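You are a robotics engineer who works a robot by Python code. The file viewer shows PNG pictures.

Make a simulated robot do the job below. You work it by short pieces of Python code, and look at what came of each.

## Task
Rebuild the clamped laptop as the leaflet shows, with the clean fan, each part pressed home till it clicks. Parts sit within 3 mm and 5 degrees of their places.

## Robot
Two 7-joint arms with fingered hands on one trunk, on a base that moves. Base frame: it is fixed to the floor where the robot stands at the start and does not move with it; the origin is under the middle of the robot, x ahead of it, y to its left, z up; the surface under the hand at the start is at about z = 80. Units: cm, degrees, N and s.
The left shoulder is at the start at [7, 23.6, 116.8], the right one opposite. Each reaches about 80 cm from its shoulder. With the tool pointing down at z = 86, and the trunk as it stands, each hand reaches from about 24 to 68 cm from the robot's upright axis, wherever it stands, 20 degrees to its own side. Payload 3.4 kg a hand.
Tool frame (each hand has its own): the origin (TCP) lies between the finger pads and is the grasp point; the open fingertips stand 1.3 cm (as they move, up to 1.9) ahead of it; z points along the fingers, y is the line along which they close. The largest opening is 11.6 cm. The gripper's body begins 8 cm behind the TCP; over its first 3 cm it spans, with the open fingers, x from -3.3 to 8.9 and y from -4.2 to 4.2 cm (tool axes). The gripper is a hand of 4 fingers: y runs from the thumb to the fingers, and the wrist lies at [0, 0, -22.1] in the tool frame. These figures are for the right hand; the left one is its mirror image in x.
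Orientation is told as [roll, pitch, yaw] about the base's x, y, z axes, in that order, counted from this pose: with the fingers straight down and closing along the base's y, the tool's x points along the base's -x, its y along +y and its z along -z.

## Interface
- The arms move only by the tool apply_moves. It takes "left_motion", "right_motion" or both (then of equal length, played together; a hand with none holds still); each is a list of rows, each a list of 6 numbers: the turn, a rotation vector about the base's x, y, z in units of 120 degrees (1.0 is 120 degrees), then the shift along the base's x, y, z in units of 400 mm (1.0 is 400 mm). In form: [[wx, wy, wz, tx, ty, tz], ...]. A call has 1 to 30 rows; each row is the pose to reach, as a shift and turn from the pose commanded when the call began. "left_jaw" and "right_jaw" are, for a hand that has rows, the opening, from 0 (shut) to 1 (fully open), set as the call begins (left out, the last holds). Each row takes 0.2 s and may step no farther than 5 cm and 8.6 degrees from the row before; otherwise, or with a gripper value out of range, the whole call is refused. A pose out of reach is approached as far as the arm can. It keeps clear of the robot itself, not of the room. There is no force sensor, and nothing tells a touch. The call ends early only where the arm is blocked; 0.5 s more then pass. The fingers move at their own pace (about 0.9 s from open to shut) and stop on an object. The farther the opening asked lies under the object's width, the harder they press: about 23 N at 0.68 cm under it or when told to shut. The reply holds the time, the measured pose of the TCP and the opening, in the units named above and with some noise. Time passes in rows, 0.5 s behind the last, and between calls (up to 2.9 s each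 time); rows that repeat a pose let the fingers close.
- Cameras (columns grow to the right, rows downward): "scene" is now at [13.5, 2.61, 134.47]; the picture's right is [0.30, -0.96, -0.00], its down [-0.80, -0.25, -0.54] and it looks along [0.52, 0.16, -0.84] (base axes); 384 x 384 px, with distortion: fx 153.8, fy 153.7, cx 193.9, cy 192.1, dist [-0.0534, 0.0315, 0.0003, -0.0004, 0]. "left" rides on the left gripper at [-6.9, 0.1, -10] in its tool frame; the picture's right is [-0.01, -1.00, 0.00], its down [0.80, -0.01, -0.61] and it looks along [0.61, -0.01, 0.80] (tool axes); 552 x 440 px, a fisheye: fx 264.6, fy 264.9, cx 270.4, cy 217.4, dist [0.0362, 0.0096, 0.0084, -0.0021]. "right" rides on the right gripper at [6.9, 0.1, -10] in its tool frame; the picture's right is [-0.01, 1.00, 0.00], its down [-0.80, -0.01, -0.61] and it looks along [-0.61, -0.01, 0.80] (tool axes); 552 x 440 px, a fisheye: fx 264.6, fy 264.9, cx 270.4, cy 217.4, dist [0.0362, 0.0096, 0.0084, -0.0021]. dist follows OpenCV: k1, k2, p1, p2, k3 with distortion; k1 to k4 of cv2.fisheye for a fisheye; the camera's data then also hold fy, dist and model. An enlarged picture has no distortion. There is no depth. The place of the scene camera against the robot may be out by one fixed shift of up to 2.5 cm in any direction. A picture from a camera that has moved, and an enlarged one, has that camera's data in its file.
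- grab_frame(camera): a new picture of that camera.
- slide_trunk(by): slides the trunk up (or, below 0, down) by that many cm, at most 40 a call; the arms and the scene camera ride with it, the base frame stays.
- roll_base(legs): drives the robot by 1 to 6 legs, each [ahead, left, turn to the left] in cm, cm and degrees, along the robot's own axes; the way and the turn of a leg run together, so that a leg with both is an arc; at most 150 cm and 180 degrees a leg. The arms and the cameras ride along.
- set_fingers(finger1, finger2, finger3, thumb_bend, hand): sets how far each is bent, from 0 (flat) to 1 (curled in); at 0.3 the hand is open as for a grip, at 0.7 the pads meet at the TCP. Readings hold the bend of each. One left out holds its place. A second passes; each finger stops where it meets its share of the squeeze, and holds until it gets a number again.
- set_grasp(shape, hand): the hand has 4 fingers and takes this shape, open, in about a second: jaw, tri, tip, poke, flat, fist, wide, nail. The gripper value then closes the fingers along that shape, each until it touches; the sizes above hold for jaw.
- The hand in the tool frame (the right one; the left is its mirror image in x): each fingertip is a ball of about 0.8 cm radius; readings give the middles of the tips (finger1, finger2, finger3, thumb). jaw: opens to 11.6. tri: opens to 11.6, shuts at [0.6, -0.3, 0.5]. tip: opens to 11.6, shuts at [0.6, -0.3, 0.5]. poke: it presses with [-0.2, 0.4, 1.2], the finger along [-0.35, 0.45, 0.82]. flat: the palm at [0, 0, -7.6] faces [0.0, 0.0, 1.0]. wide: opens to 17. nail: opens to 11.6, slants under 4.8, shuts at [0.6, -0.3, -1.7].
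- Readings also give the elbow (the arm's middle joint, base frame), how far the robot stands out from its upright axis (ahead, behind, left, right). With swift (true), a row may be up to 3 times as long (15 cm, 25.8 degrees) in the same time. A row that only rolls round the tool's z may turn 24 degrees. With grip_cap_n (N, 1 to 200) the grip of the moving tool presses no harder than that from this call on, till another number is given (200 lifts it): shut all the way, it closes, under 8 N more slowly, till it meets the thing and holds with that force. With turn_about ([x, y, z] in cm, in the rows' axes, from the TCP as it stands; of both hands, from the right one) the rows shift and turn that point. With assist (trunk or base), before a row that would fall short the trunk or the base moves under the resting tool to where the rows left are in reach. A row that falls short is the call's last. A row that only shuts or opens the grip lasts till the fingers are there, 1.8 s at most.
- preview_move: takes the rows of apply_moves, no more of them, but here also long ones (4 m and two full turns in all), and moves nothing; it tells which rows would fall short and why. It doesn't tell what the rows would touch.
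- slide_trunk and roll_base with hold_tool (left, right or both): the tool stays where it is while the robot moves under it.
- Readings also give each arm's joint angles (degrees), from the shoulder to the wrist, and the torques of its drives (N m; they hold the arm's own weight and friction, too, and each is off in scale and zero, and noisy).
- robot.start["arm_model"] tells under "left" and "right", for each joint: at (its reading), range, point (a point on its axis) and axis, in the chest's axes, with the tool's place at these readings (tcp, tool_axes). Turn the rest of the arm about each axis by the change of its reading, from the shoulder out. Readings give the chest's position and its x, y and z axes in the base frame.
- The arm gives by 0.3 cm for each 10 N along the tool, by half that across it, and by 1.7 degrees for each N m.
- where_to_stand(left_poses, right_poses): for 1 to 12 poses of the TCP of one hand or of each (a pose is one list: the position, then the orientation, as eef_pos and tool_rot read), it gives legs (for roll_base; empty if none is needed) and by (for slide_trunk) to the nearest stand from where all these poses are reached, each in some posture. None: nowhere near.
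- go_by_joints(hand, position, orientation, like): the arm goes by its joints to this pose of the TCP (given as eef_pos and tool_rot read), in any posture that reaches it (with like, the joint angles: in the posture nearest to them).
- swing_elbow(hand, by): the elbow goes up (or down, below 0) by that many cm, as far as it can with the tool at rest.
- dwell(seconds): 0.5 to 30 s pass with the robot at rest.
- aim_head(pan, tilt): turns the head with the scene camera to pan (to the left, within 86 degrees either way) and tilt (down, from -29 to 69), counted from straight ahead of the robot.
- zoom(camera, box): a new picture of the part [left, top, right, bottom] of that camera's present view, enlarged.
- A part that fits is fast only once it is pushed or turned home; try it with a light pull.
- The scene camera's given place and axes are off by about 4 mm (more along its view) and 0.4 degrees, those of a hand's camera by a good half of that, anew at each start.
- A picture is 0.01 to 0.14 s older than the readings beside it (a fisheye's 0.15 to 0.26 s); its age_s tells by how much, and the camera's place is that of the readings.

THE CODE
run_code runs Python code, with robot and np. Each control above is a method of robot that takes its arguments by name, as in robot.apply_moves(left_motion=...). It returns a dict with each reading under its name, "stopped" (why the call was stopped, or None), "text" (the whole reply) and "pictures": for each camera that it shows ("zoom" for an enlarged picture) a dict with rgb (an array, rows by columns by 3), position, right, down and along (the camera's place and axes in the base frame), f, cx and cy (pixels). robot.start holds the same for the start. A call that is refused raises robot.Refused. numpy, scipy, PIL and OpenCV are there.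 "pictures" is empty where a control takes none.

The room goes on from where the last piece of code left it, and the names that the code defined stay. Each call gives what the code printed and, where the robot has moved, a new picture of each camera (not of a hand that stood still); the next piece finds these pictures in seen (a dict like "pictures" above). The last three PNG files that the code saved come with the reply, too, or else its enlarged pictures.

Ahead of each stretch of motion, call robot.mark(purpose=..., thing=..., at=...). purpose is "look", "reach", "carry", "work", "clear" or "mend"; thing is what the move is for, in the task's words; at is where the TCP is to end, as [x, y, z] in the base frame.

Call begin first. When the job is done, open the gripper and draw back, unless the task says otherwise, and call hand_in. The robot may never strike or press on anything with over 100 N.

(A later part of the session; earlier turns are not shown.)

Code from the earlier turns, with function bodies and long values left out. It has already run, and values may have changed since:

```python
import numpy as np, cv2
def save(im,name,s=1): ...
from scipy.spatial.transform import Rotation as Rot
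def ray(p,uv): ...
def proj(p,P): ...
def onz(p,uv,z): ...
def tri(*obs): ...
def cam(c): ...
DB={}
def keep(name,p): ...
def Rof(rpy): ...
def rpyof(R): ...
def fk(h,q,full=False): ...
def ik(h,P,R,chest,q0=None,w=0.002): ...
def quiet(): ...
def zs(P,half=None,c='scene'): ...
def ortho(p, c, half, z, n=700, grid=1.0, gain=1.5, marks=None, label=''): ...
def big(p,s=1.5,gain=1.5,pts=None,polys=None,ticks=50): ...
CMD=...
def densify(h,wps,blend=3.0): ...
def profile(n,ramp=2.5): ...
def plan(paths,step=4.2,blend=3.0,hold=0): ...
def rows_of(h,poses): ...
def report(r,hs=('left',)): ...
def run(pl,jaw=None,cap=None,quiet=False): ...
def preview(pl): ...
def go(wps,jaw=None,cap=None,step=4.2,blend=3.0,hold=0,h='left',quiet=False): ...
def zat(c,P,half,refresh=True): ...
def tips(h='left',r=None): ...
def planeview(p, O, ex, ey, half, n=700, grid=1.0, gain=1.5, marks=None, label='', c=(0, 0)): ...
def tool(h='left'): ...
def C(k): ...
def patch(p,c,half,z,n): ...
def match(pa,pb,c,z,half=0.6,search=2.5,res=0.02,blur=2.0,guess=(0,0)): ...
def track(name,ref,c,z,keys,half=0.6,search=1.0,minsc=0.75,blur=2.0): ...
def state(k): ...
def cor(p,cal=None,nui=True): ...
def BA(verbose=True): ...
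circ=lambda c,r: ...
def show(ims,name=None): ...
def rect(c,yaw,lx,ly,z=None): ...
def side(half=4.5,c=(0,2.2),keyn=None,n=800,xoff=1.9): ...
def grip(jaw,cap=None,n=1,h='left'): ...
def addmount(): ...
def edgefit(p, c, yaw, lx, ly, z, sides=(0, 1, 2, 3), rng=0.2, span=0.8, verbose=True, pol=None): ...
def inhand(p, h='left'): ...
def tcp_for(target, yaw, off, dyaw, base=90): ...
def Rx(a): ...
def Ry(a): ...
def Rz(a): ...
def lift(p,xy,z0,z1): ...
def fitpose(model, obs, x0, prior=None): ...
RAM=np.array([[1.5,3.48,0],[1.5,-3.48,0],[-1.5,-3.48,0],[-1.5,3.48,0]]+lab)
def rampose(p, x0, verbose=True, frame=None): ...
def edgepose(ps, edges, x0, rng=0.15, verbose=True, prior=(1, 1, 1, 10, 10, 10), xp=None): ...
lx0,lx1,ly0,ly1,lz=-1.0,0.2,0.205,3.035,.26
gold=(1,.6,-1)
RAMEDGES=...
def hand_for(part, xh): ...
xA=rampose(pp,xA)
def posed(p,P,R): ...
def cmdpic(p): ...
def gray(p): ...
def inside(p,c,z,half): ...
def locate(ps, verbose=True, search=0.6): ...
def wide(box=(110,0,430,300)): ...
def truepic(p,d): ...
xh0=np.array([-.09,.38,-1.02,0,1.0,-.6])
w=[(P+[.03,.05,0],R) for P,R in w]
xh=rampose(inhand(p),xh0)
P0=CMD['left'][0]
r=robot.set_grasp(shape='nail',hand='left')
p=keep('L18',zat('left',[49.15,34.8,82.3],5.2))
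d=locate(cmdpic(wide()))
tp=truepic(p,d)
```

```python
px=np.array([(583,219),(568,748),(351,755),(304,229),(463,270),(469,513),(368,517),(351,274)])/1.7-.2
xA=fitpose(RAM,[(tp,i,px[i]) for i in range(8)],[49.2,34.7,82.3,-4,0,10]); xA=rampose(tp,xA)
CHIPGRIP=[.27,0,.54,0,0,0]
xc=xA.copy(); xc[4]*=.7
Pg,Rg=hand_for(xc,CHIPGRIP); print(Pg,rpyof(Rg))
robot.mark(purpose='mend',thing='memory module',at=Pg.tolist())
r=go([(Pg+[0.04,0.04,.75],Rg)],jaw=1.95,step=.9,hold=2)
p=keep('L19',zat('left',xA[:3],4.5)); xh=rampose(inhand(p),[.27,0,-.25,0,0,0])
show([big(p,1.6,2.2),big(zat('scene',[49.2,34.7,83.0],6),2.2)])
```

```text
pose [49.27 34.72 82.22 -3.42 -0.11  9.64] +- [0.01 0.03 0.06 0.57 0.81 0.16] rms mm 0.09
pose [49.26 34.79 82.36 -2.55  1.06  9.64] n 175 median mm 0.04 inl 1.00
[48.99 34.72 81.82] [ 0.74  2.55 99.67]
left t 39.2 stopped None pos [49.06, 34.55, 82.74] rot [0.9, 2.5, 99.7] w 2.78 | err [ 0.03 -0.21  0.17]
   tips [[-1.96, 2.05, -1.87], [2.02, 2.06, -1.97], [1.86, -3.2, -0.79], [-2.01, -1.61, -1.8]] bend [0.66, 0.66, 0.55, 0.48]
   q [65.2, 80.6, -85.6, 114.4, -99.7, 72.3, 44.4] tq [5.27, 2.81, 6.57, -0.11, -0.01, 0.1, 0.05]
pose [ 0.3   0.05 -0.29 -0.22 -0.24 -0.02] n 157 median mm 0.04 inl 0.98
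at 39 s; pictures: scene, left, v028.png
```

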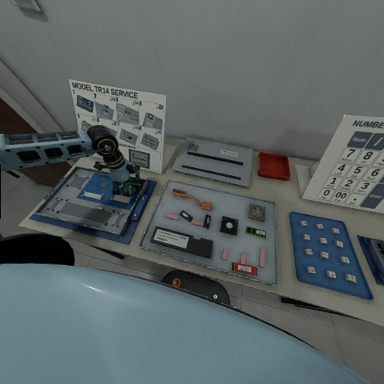

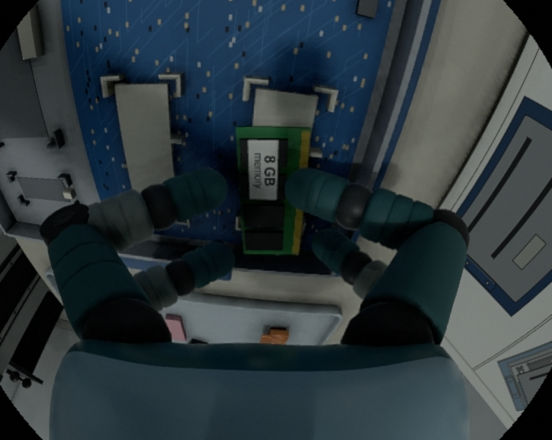

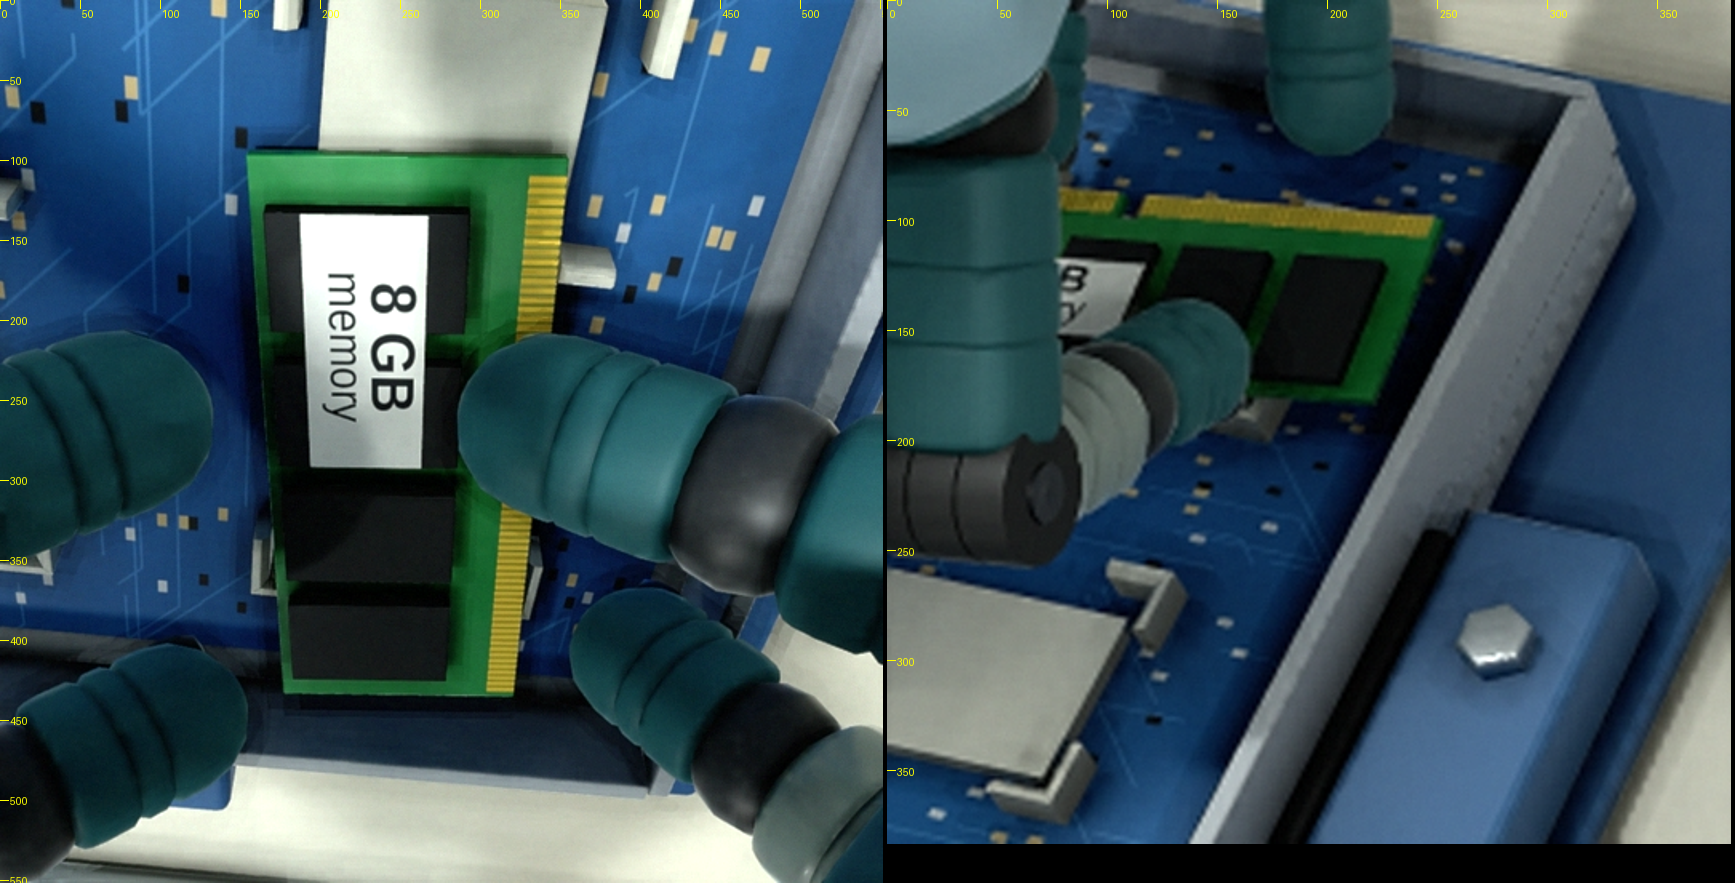

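```python
r=grip(1.6,cap=8,n=2)
p=keep('L20',zat('left',xA[:3],4.5)); xh=rampose(inhand(p),xh)
show([big(p,1.6,2.2)])
```

```text
left t 40.3 stopped None pos [49.06, 34.57, 82.73] rot [0.9, 2.5, 99.7] w 1.54 | err [ 0.03 -0.19  0.16]
   tips [[-1.94, 1.62, -1.7], [1.94, 1.63, -1.69], [1.93, -1.67, -1.75], [-1.93, -1.61, -1.69]] bend [0.7, 0.7, 0.7, 0.48]
   q [65.2, 80.6, -85.6, 114.4, -99.7, 72.3, 44.4] tq [5.01, 2.55, 6.55, 0.16, -0.12, 0.0, 0.0]
pose [ 0.3   0.03 -0.28 -0.22 -0.13 -0.09] n 142 median mm 0.04 inl 1.00
at 40 s; pictures: scene, left, v029.png
```

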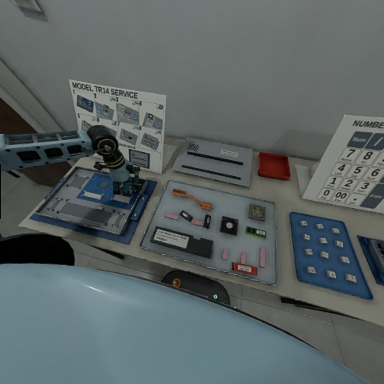

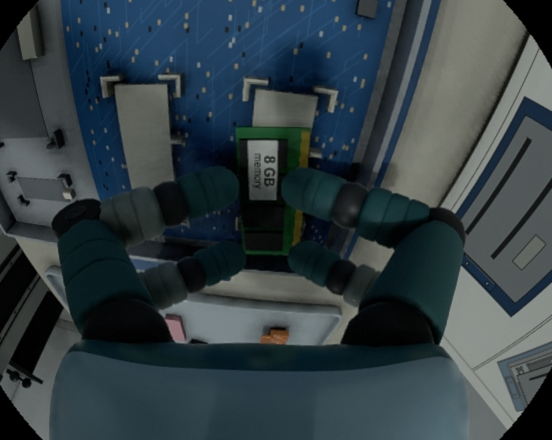

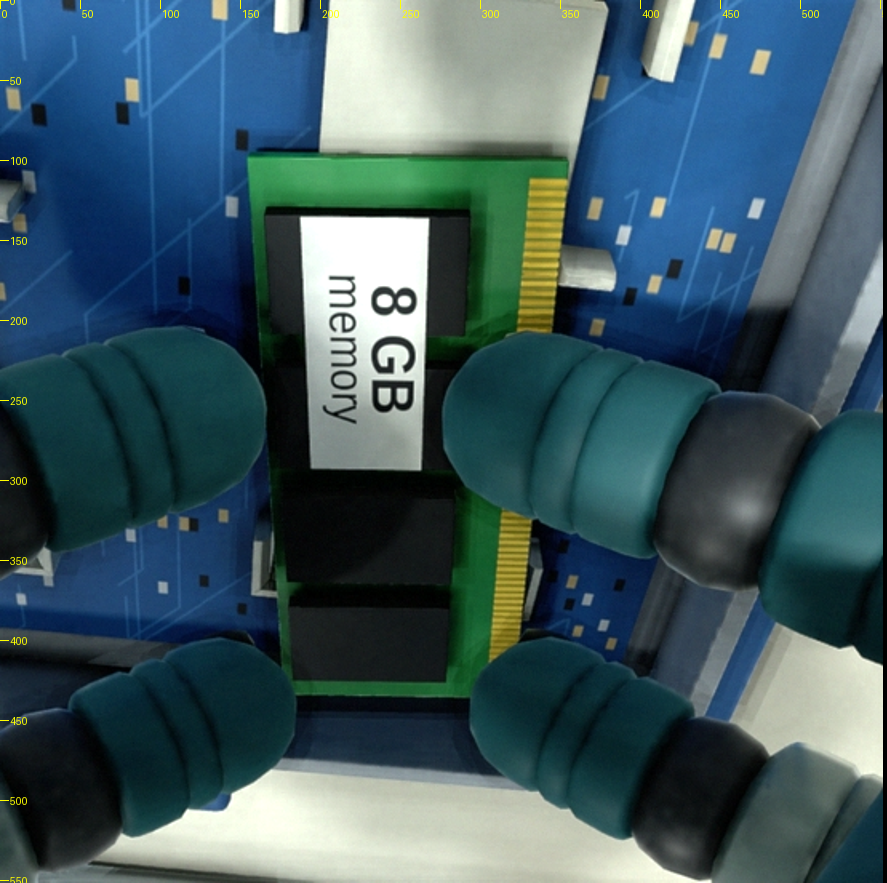

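```python
def sink(dv,step=.4,hold=2,jaw=None,cap=None,dR=None,quiet=False):
    # move by dv given in the in-hand level frame
    Rw=CMD['left'][1]@Rof([0,0,90]).T
    return go([(CMD['left'][0]+Rw@np.array(dv,float),None if dR is None else Rw@dR@Rw.T@CMD['left'][1])],step=step,hold=hold,jaw=jaw,cap=cap,quiet=quiet)
r=sink([0.03,0,-.87],step=.45)
p=keep('L21',zat('left',xA[:3],4.5)); xh=rampose(inhand(p),[.27,0,.54,0,0,0]); d=locate(cmdpic(wide()))
show([big(p,1.6,2.2),big(zat('scene',[49.2,34.7,83.0],6),2.2)])
```

```text
left t 41.2 stopped None pos [49.02, 34.57, 81.89] rot [0.9, 2.5, 99.6] w 1.53 | err [-0.03 -0.15  0.19]
   tips [[-1.94, 1.62, -1.7], [1.94, 1.63, -1.69], [1.87, -1.66, -1.84], [-1.93, -1.61, -1.69]] bend [0.7, 0.7, 0.7, 0.48]
   q [64.3, 80.0, -86.1, 113.7, -100.6, 71.1, 44.5] tq [4.47, 1.73, 6.09, 0.37, 0.03, -0.04, 0.1]
pose [ 0.32 -0.02  0.53 -0.39 -0.38 -0.05] n 127 median mm 0.04 inl 0.99
TCP true-cmd [-0.12  0.    0.11] yaw 0.08 n 38 inl 38
at 41 s; pictures: scene, left, v030.png
```

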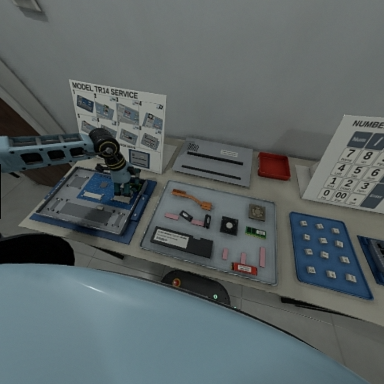

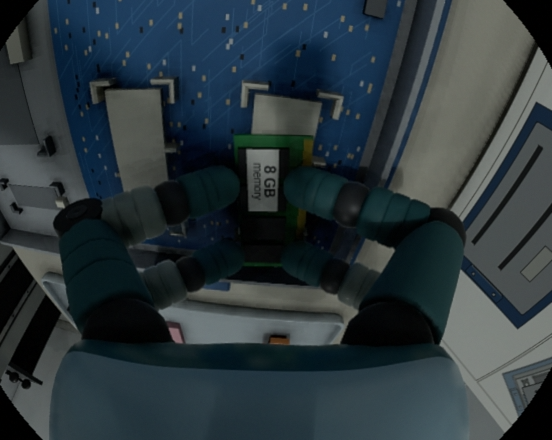

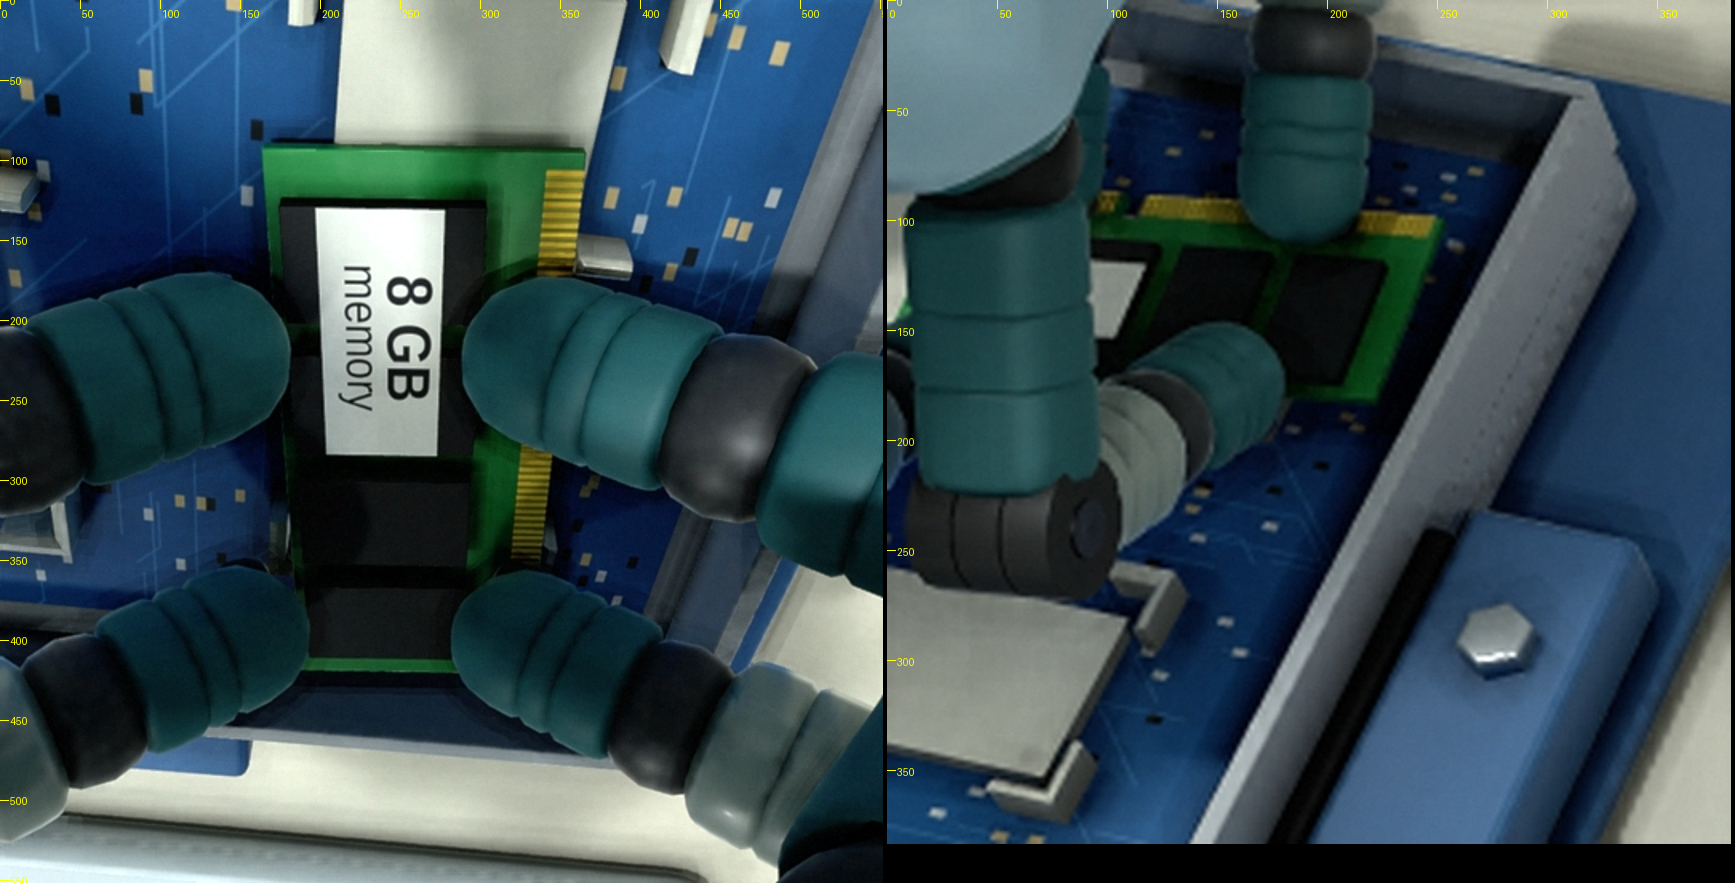

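```python
r=grip(0,cap=5,n=2)
p=keep('L22',zat('left',xA[:3],4.5)); xh=rampose(inhand(p),xh)
show([big(p,1.6,2.2),big(zat('scene',[49.2,34.7,83.0],6),2.2)])
```

```text
left t 42.3 stopped None pos [49.03, 34.54, 81.92] rot [0.9, 2.6, 99.7] w 0.86 | err [-0.02 -0.18  0.22]
   tips [[-1.89, 1.25, -1.77], [1.9, 1.38, -1.7], [1.85, -1.11, -1.7], [-2.01, -1.23, -1.68]] bend [0.72, 0.72, 0.73, 0.48]
   q [64.3, 80.0, -86.0, 113.6, -100.4, 71.1, 44.4] tq [3.86, 2.92, 5.81, -0.32, -0.18, 0.12, -0.01]
pose [ 0.19  0.01  0.51 -0.56 -0.46  0.47] n 119 median mm 0.05 inl 0.92
at 42 s; pictures: scene, left, v031.png
```

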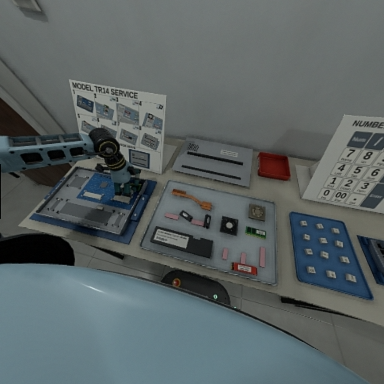

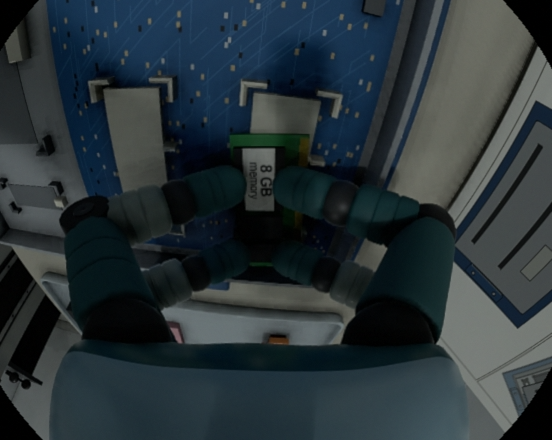

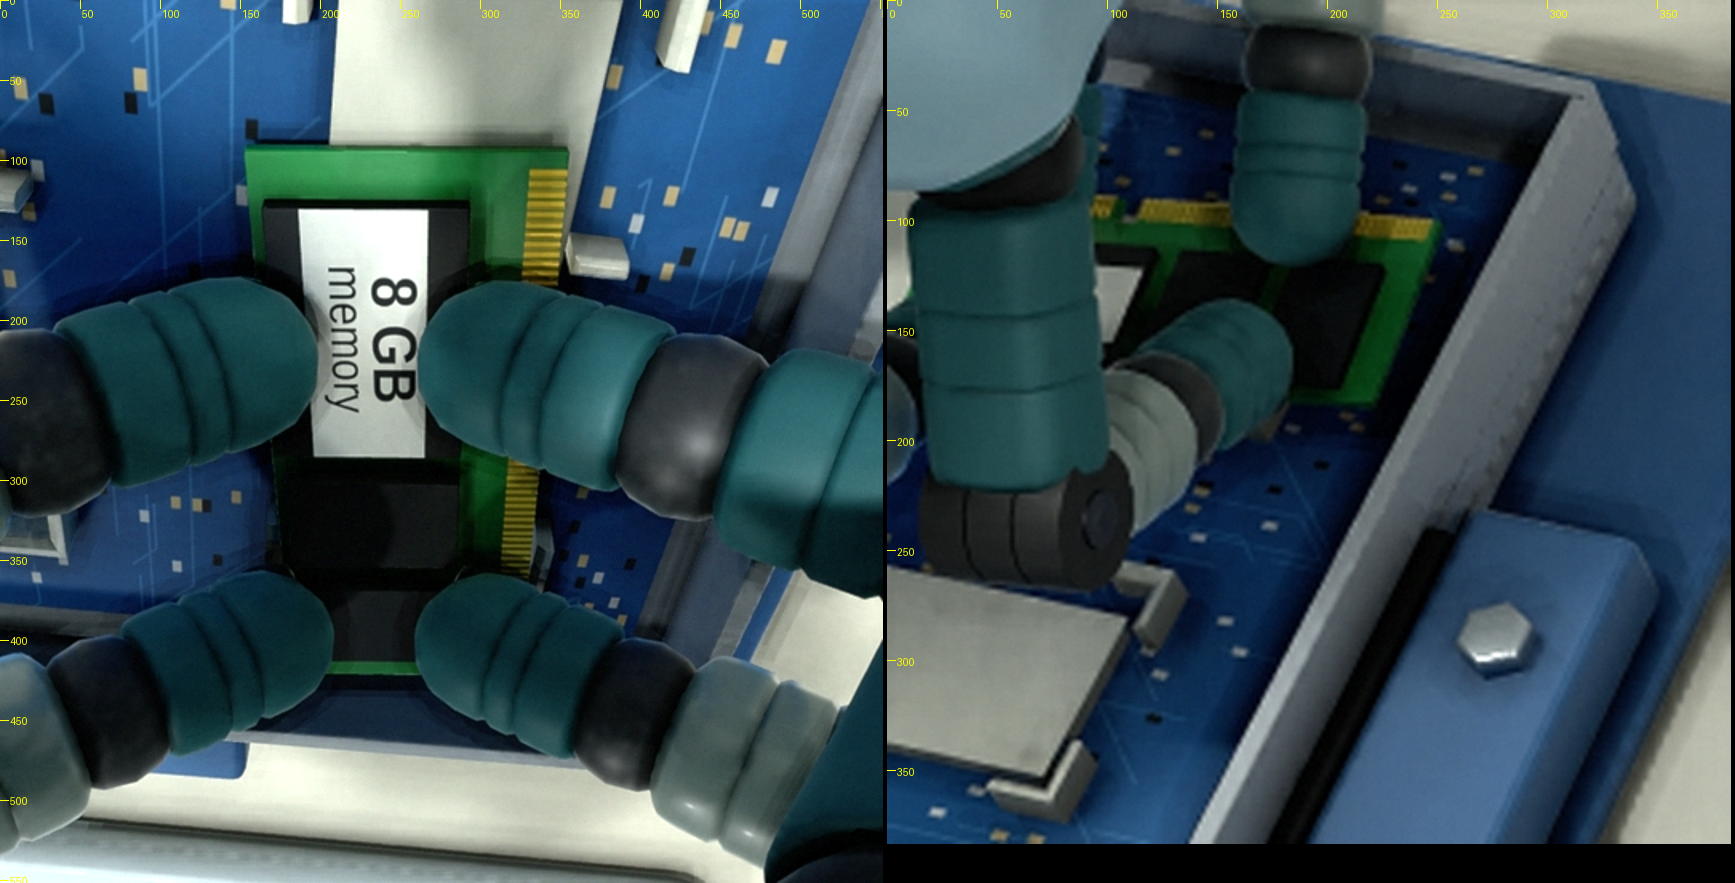

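```python
xh0=np.array([.19,.01,.49,-.5,-.4,.4])
w=[hand_for(q,xh0) for q in([49.15,34.8,83.0,-2.8,.5,10],[49.15,36.38,82.62,0,0,3.76])]
w=[(P+[.1,.05,-.03],R) for P,R in w]
robot.mark(purpose='mend',thing='memory module',at=w[-1][0].tolist())
r=go(w,step=1.2,blend=.35,hold=2)
p=keep('L23',zat('left',[49.15,36.4,82.4],4.8)); xh=rampose(inhand(p),xh0); d=locate(cmdpic(wide()))
tp=truepic(p,d); xw=rampose(tp,[49.15,36.38,82.6,0,0,3.76])
show([ortho(tp,[49.15,36.4],4.6,82.2,n=920,grid=.5,gain=2,marks=[rect((49.15,36.38),3.76,3.0,6.96)])])
```

```text
left t 44.5 stopped None pos [48.91, 36.23, 82.24] rot [0.4, -0.6, 93.3] w 0.01 | err [-0.15 -0.18  0.14]
   tips [[-1.88, 0.59, -1.82], [1.88, 0.61, -1.69], [1.9, -0.64, -1.82], [-1.89, -0.55, -1.71]] bend [0.76, 0.76, 0.76, 0.55]
   q [64.6, 80.9, -85.8, 113.6, -102.5, 73.2, 37.9] tq [4.64, 2.64, 6.75, 0.13, -0.11, 0.06, 0.08]
pose [ 0.22  1.6   2.4  19.51 25.11 11.21] n 114 median mm 0.11 inl 0.86
TCP true-cmd [-0.15  0.05  0.04] yaw 0.02 n 47 inl 45
pose [49.12 37.44 83.65 13.97 18.38  9.7 ] n 118 median mm 0.12 inl 0.89
at 45 s; pictures: scene, left, v032.png
```

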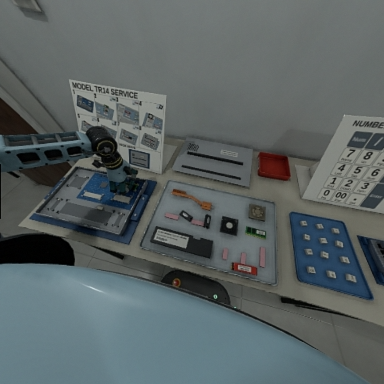

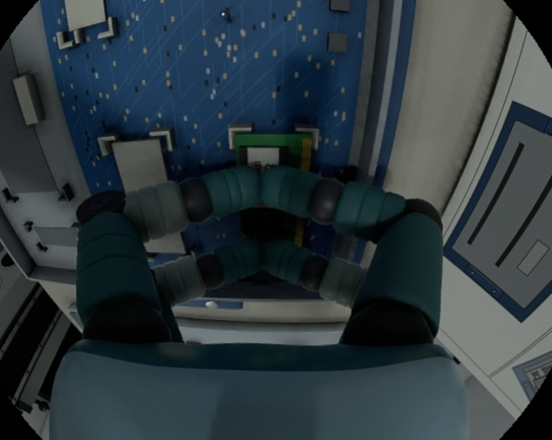

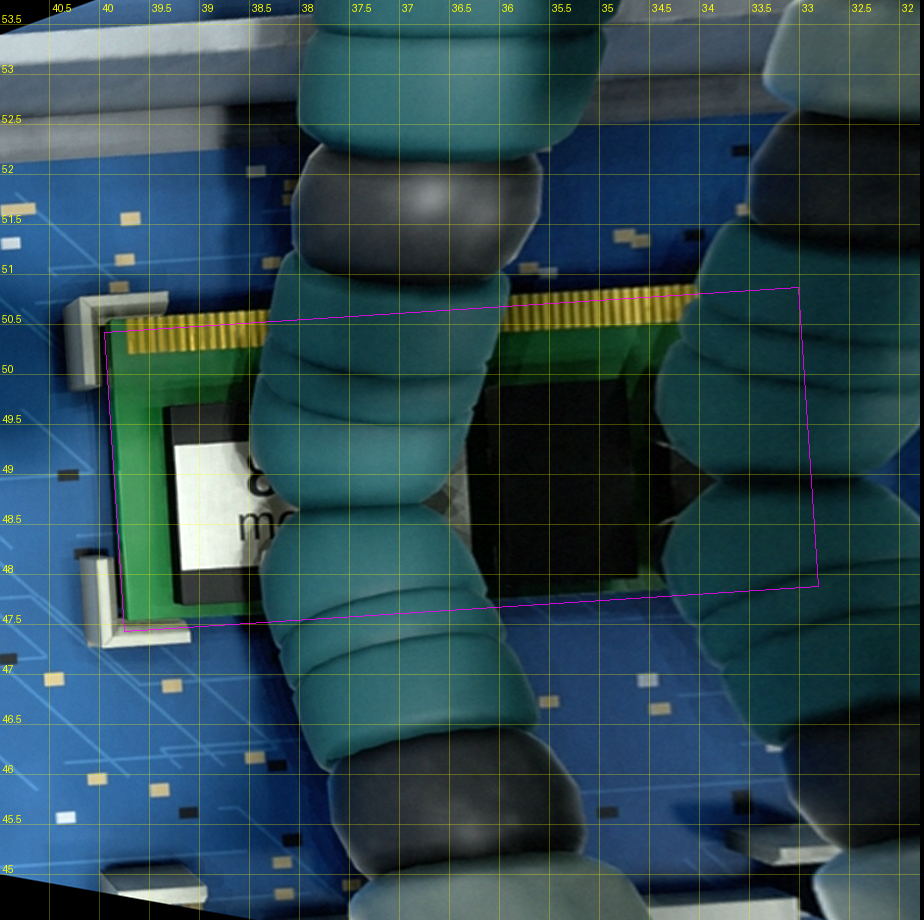

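```python
a=zat('left',[49.0,39.3,82.1],2.3); s=keep('S23',zat('scene',[49.2,35.5,82.3],5.5))
ta=truepic(a,d)
E=[((lx1-.1,ly1,lz),(lx0+.1,ly1,lz),1),((lx1,2.45,lz),(lx1,ly1-.1,lz),1),((lx0,ly1-.1,lz),(lx0,2.45,lz),1),((1.15,3.3,0),(1.15,2.1,0),gold),((1.5,2.1,0),(1.5,3.3,0),gold),((1.15,-.4,0),(1.15,-1.9,0),gold),((1.5,-1.9,0),(1.5,-.4,0),gold),((1.45,3.33,0),(1.2,3.33,0),gold)]
x=[49.25,36.35,82.1,0,0,3.76]
for rg in(.2,.1,.05): x=edgepose([tp,ta],E,x,rng=rg,prior=(1,1,1,3,3,5))
show([big(a,1.6,2.2),big(s,2.3,1.8)])
```

```text
pose [49.24 36.36 82.32 -0.31  0.2   3.28] n 98 median mm 0.04 inl 1.00
pose [49.24 36.36 82.34 -0.7   0.46  3.24] n 98 median mm 0.04 inl 1.00
pose [49.24 36.36 82.36 -0.89  0.7   3.21] n 98 median mm 0.03 inl 1.00
at 45 s; pictures: v033.png
```

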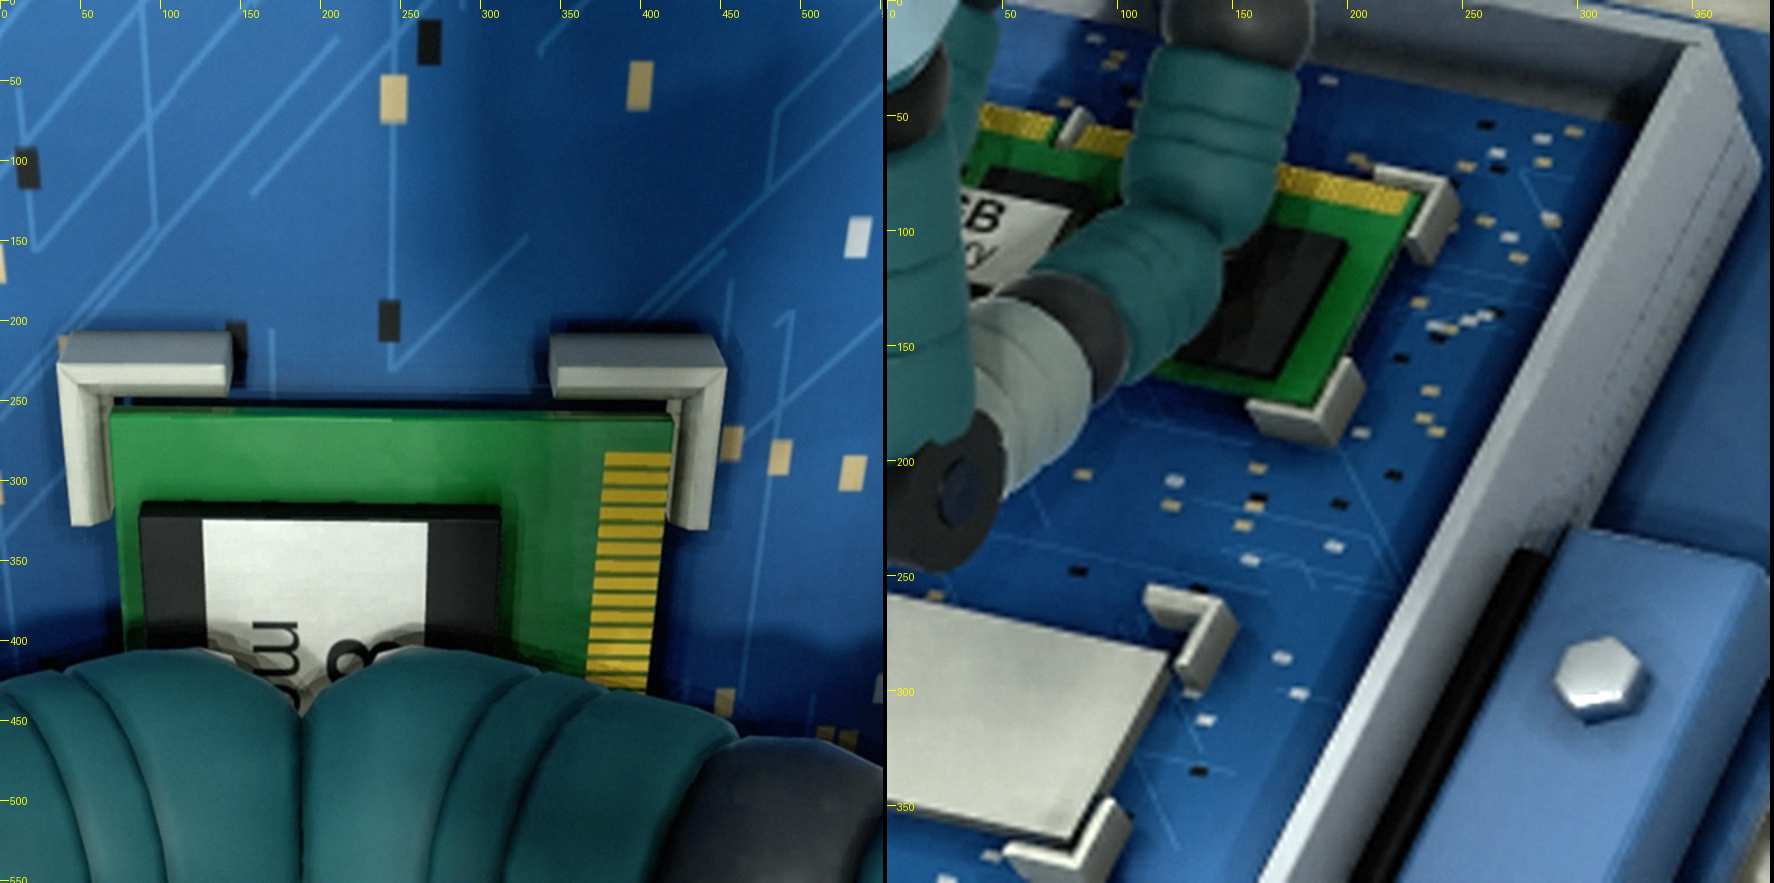

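```python
robot.mark(purpose='work',thing='memory module',at=[49.2,36.4,81.8])
r=go([([49.27,36.4,82.0],[0,0,93.76]),([49.27,36.4,81.2],None)],step=.35,blend=.1,hold=2)
a2=zat('left',[49.0,39.3,82.1],2.3); p=zat('left',[49.15,36.4,82.4],4.8); d=locate(cmdpic(wide()))
for rg in(.2,.1,.05): x=edgepose([truepic(p,d),truepic(a2,d)],E,x,rng=rg,prior=(1,1,1,3,3,5),xp=[49.2,36.35,82.2,0,0,3.76])
s2=keep('S24',zat('scene',[49.2,35.5,82.3],5.5))
show([big(a2,1.6,2.2),big(s2,2.3,1.8)])
```

```text
left t 46.3 stopped None pos [49.14, 36.32, 81.83] rot [-0.2, -0.1, 93.9] w 0.01 | err [-0.13 -0.08  0.63]
   tips [[-1.88, 0.59, -1.82], [1.91, 0.62, -1.8], [1.9, -0.64, -1.82], [-1.91, -0.59, -1.81]] bend [0.76, 0.76, 0.77, 0.55]
   q [64.0, 80.4, -85.9, 112.7, -102.9, 71.8, 38.1] tq [3.14, 2.19, 3.71, -0.36, -0.13, -0.39, 0.04]
TCP true-cmd [-0.11  0.01  0.48] yaw 0.14 n 35 inl 33
pose [49.27 36.38 82.18 -0.57  0.35  3.49] n 98 median mm 0.03 inl 1.00
pose [49.27 36.38 82.18 -0.66  0.36  3.47] n 98 median mm 0.04 inl 1.00
pose [49.27 36.38 82.18 -0.69  0.32  3.46] n 98 median mm 0.02 inl 1.00
at 46 s; pictures: scene, left, v034.png
```

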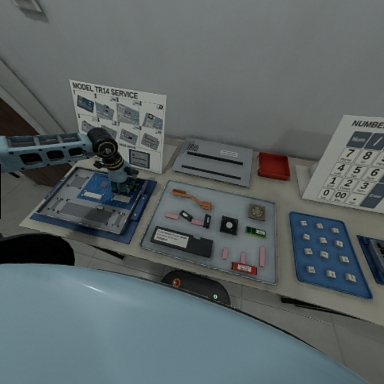

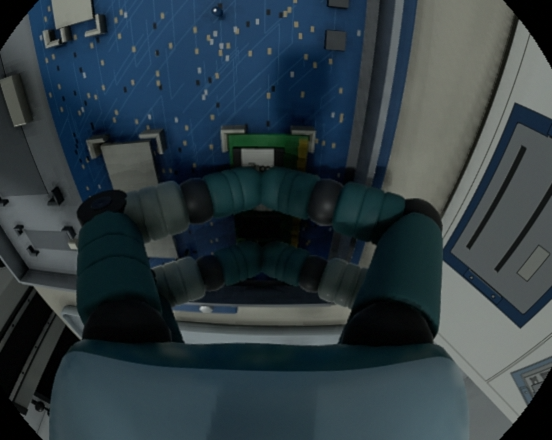

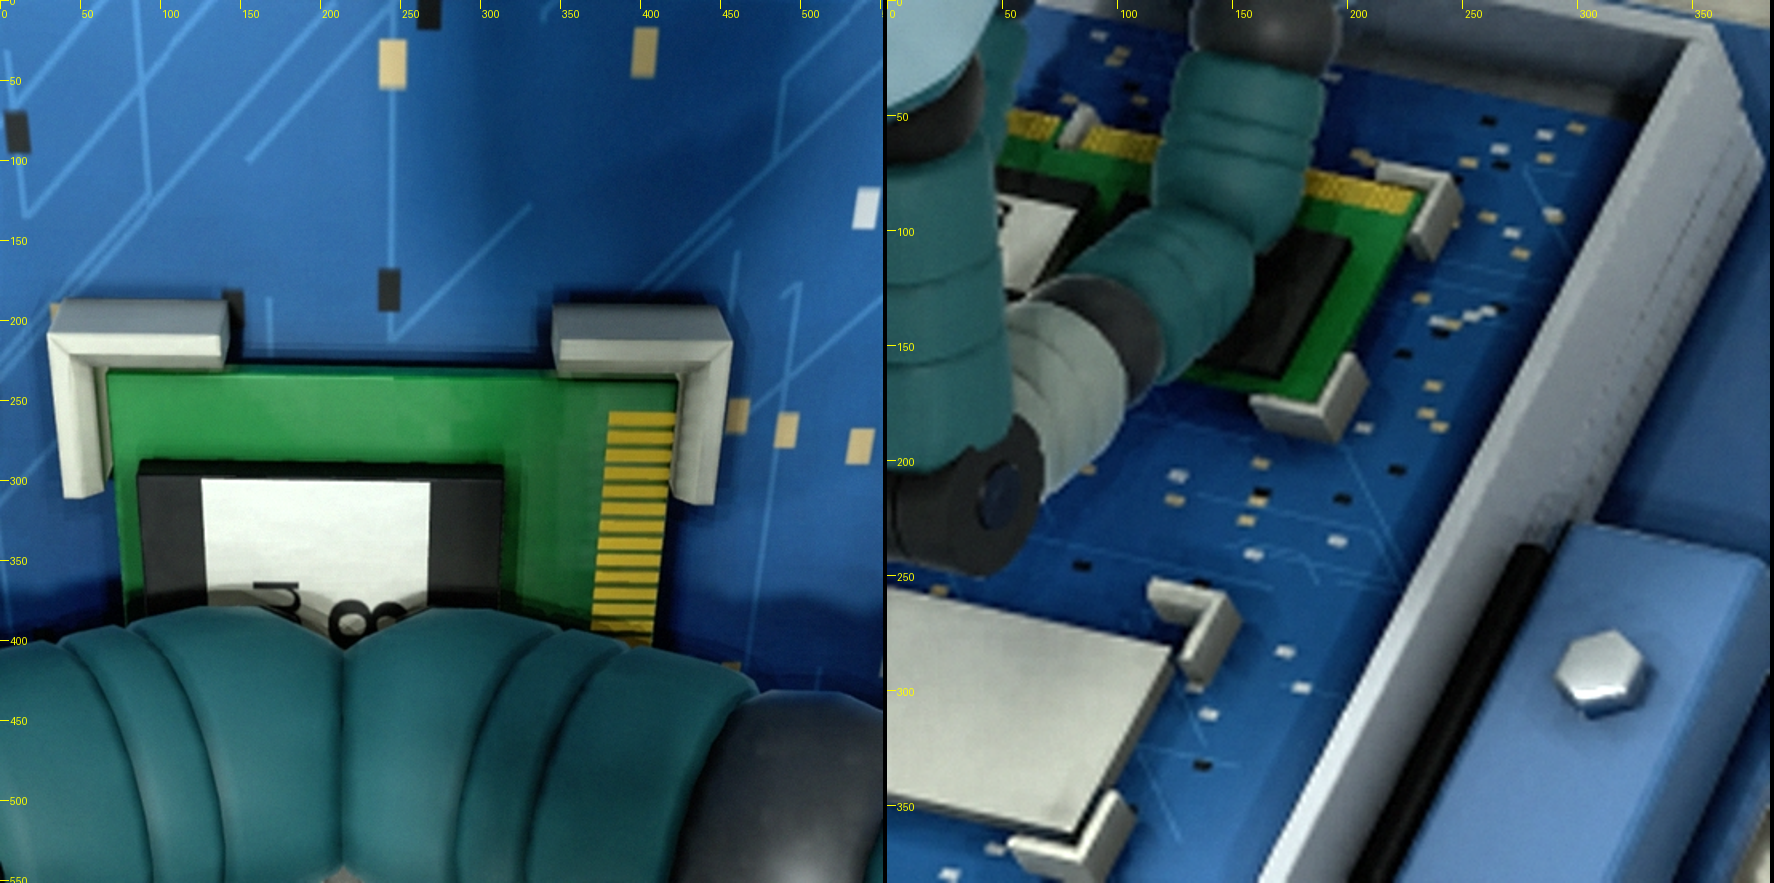

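```python
robot.mark(purpose='clear',thing='memory module',at=[49.2,36.4,84.5])
r=go([([49.2,36.4,84.5],None)],step=1.5,hold=2,jaw=3.0,cap=20) if 0 else go([([49.25,36.4,84.5],None)],step=1.5,hold=2)
a2=zat('left',[49.0,39.3,82.1],2.3); p=keep('L25',zat('left',[49.15,36.4,82.4],4.8)); d=locate(cmdpic(wide()))
for rg in(.1,.05): x=edgepose([truepic(p,d),truepic(a2,d)],RAMEDGES[:8],x,rng=rg,prior=(1,1,1,3,3,5),xp=[49.2,36.35,82.2,0,0,3.76])
s2=keep('S25',zat('scene',[49.2,35.5,82.3],5.5))
show([big(p,1.6,2.2),big(s2,2.3,1.8)])
```

```text
left t 47.6 stopped None pos [49.3, 36.2, 84.52] rot [-0.1, 0.0, 93.8] w 0.01 | err [ 0.05 -0.2   0.02]
   tips [[-1.88, 0.59, -1.82], [1.91, 0.62, -1.8], [1.9, -0.64, -1.82], [-1.9, -0.62, -1.77]] bend [0.76, 0.76, 0.76, 0.55]
   q [66.1, 82.3, -83.3, 115.2, -100.5, 76.0, 37.9] tq [4.93, 2.43, 6.85, -0.18, -0.05, 0.1, 0.04]
TCP true-cmd [-0.09  0.04 -0.15] yaw 0.11 n 67 inl 64
pose [49.27 36.39 82.17 -0.17  0.99  3.53] n 176 median mm 0.03 inl 0.97
pose [49.27 36.39 82.18 -0.15  1.1   3.52] n 173 median mm 0.02 inl 1.00
at 48 s; pictures: scene, left, v035.png
```

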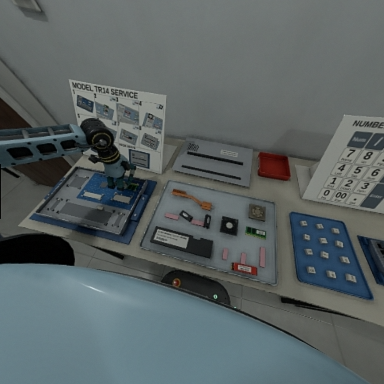

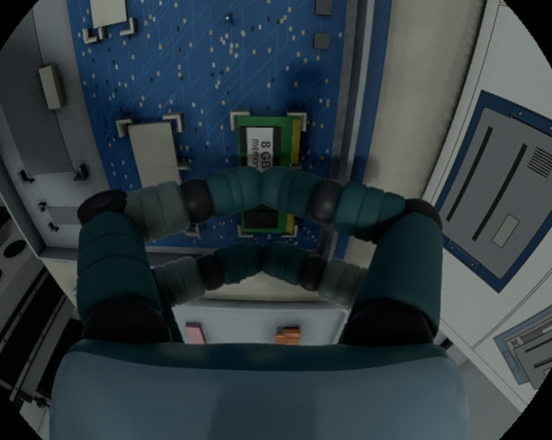

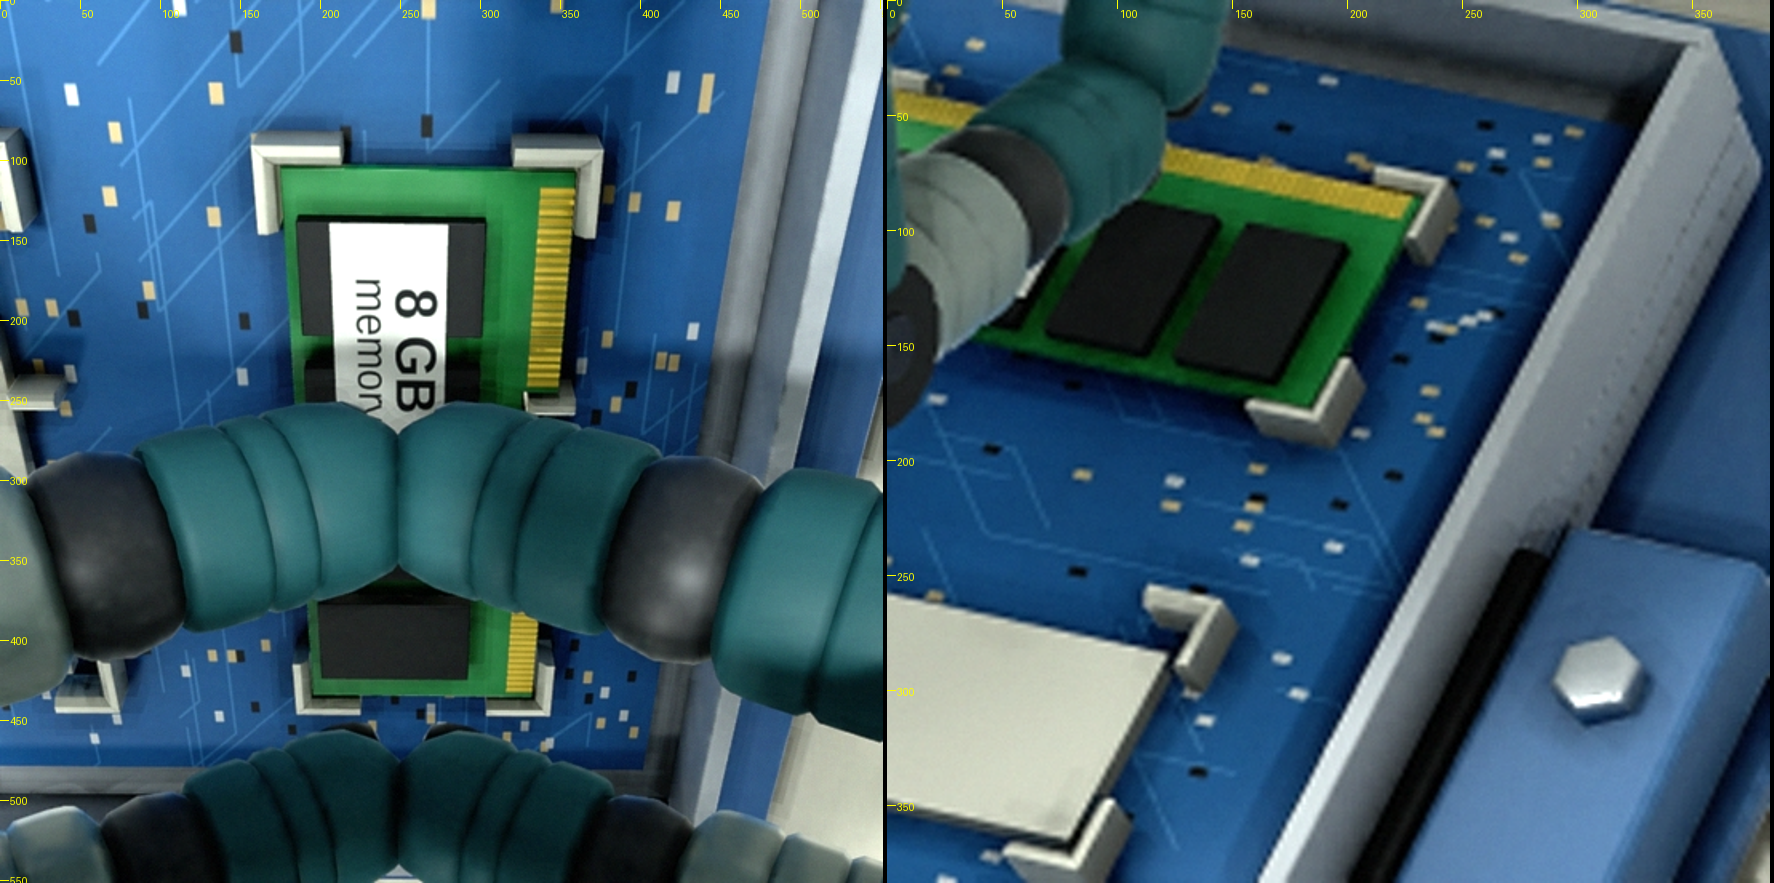

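```python
for k,pp in DB.items(): pp['cam']={'L':'left','R':'right','S':'scene'}[k[0]]
xB=rampose(C('R0_ramB'),[45.6,-14.75,80.27,0,0,180.5])
a=keep('R26_rest',zat('right',[38,-13.5,80.5],7.5)); s=keep('S26_rest',zat('scene',[38,-13,80.5],11.5))
show([ortho(cor(a),[37,-13],7.5,80.75,n=750),ortho(cor(s),[37,-13],7.5,80.75,n=750),big(a,1.3)])
```

```text
pose [ 45.51 -14.69  80.21  -1.17   0.09 180.47] n 175 median mm 0.03 inl 1.00
at 48 s; pictures: none, as the robot has not moved
```

View /workdir/runs/start0/v036.png

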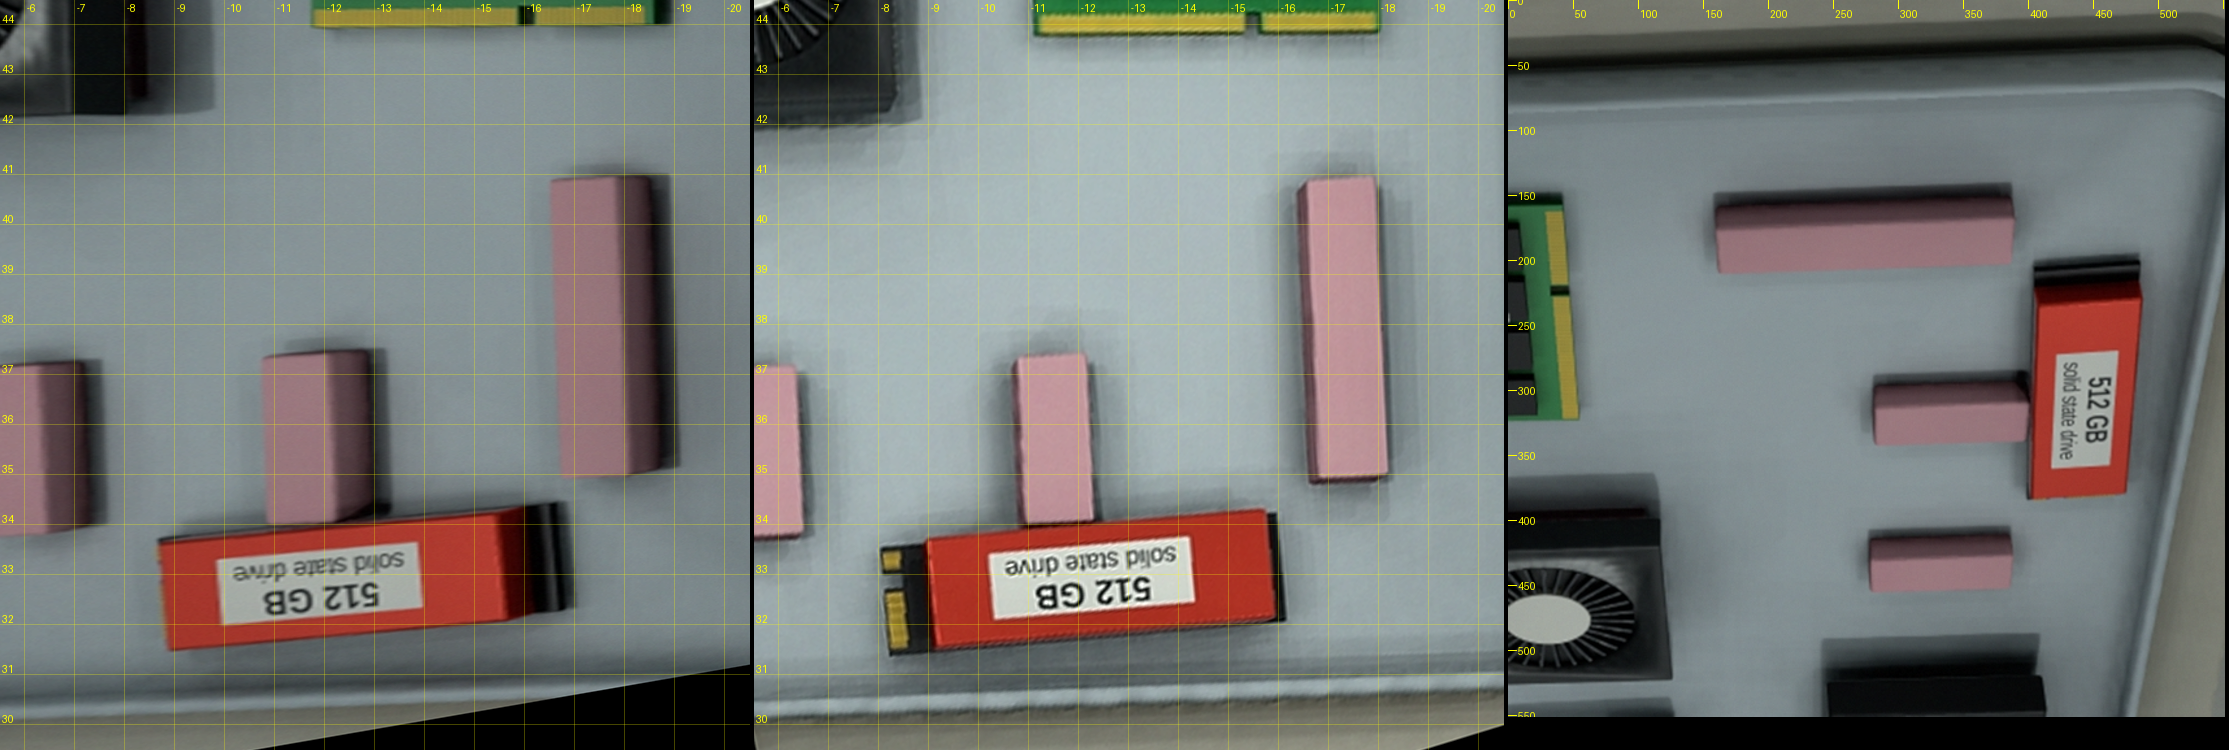

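```python
def hand_for(part,xh):
    Rp=Rot.from_euler('xyz',part[3:],degrees=True).as_matrix(); Rh=Rot.from_euler('xyz',xh[3:],degrees=True).as_matrix()
    Rw=Rp@Rh.T; return np.array(part[:3])-Rw@np.array(xh[:3]),Rw@Rof([0,0,90])
Pg,Rg=hand_for([45.51,-14.69,80.24,0,0,180.47],[-.11,0,.75,0,0,0]); print(Pg,rpyof(Rg))
pl=plan({'left':[([48.5,30,88],[0,0,72]),([46.5,8,89],[0,0,-5]),([45.5,-12,86],[0,0,-82]),(Pg+[0,0,2.2],Rg)]},step=4.4,blend=4,hold=2)
preview(pl)
```

```text
[ 45.4  -14.69  79.49] [  0.     0.   -89.53]
29 rows: left hand would fall short: row 26, 27, 28, 29 (row 26: the arm would meet the robot's body; short by 0.7 cm and 83.0 degrees; another posture of the arm reaches the last pose; with assist the robot looks for a place from which the rows are in reach)
left fingertips at the last pose, as now bent (base frame): [[45.9, -16.7, 83.5], [45.9, -12.9, 83.5], [44.7, -12.9, 83.5], [44.7, -16.7, 83.4]]
at 48 s; pictures: scene
```

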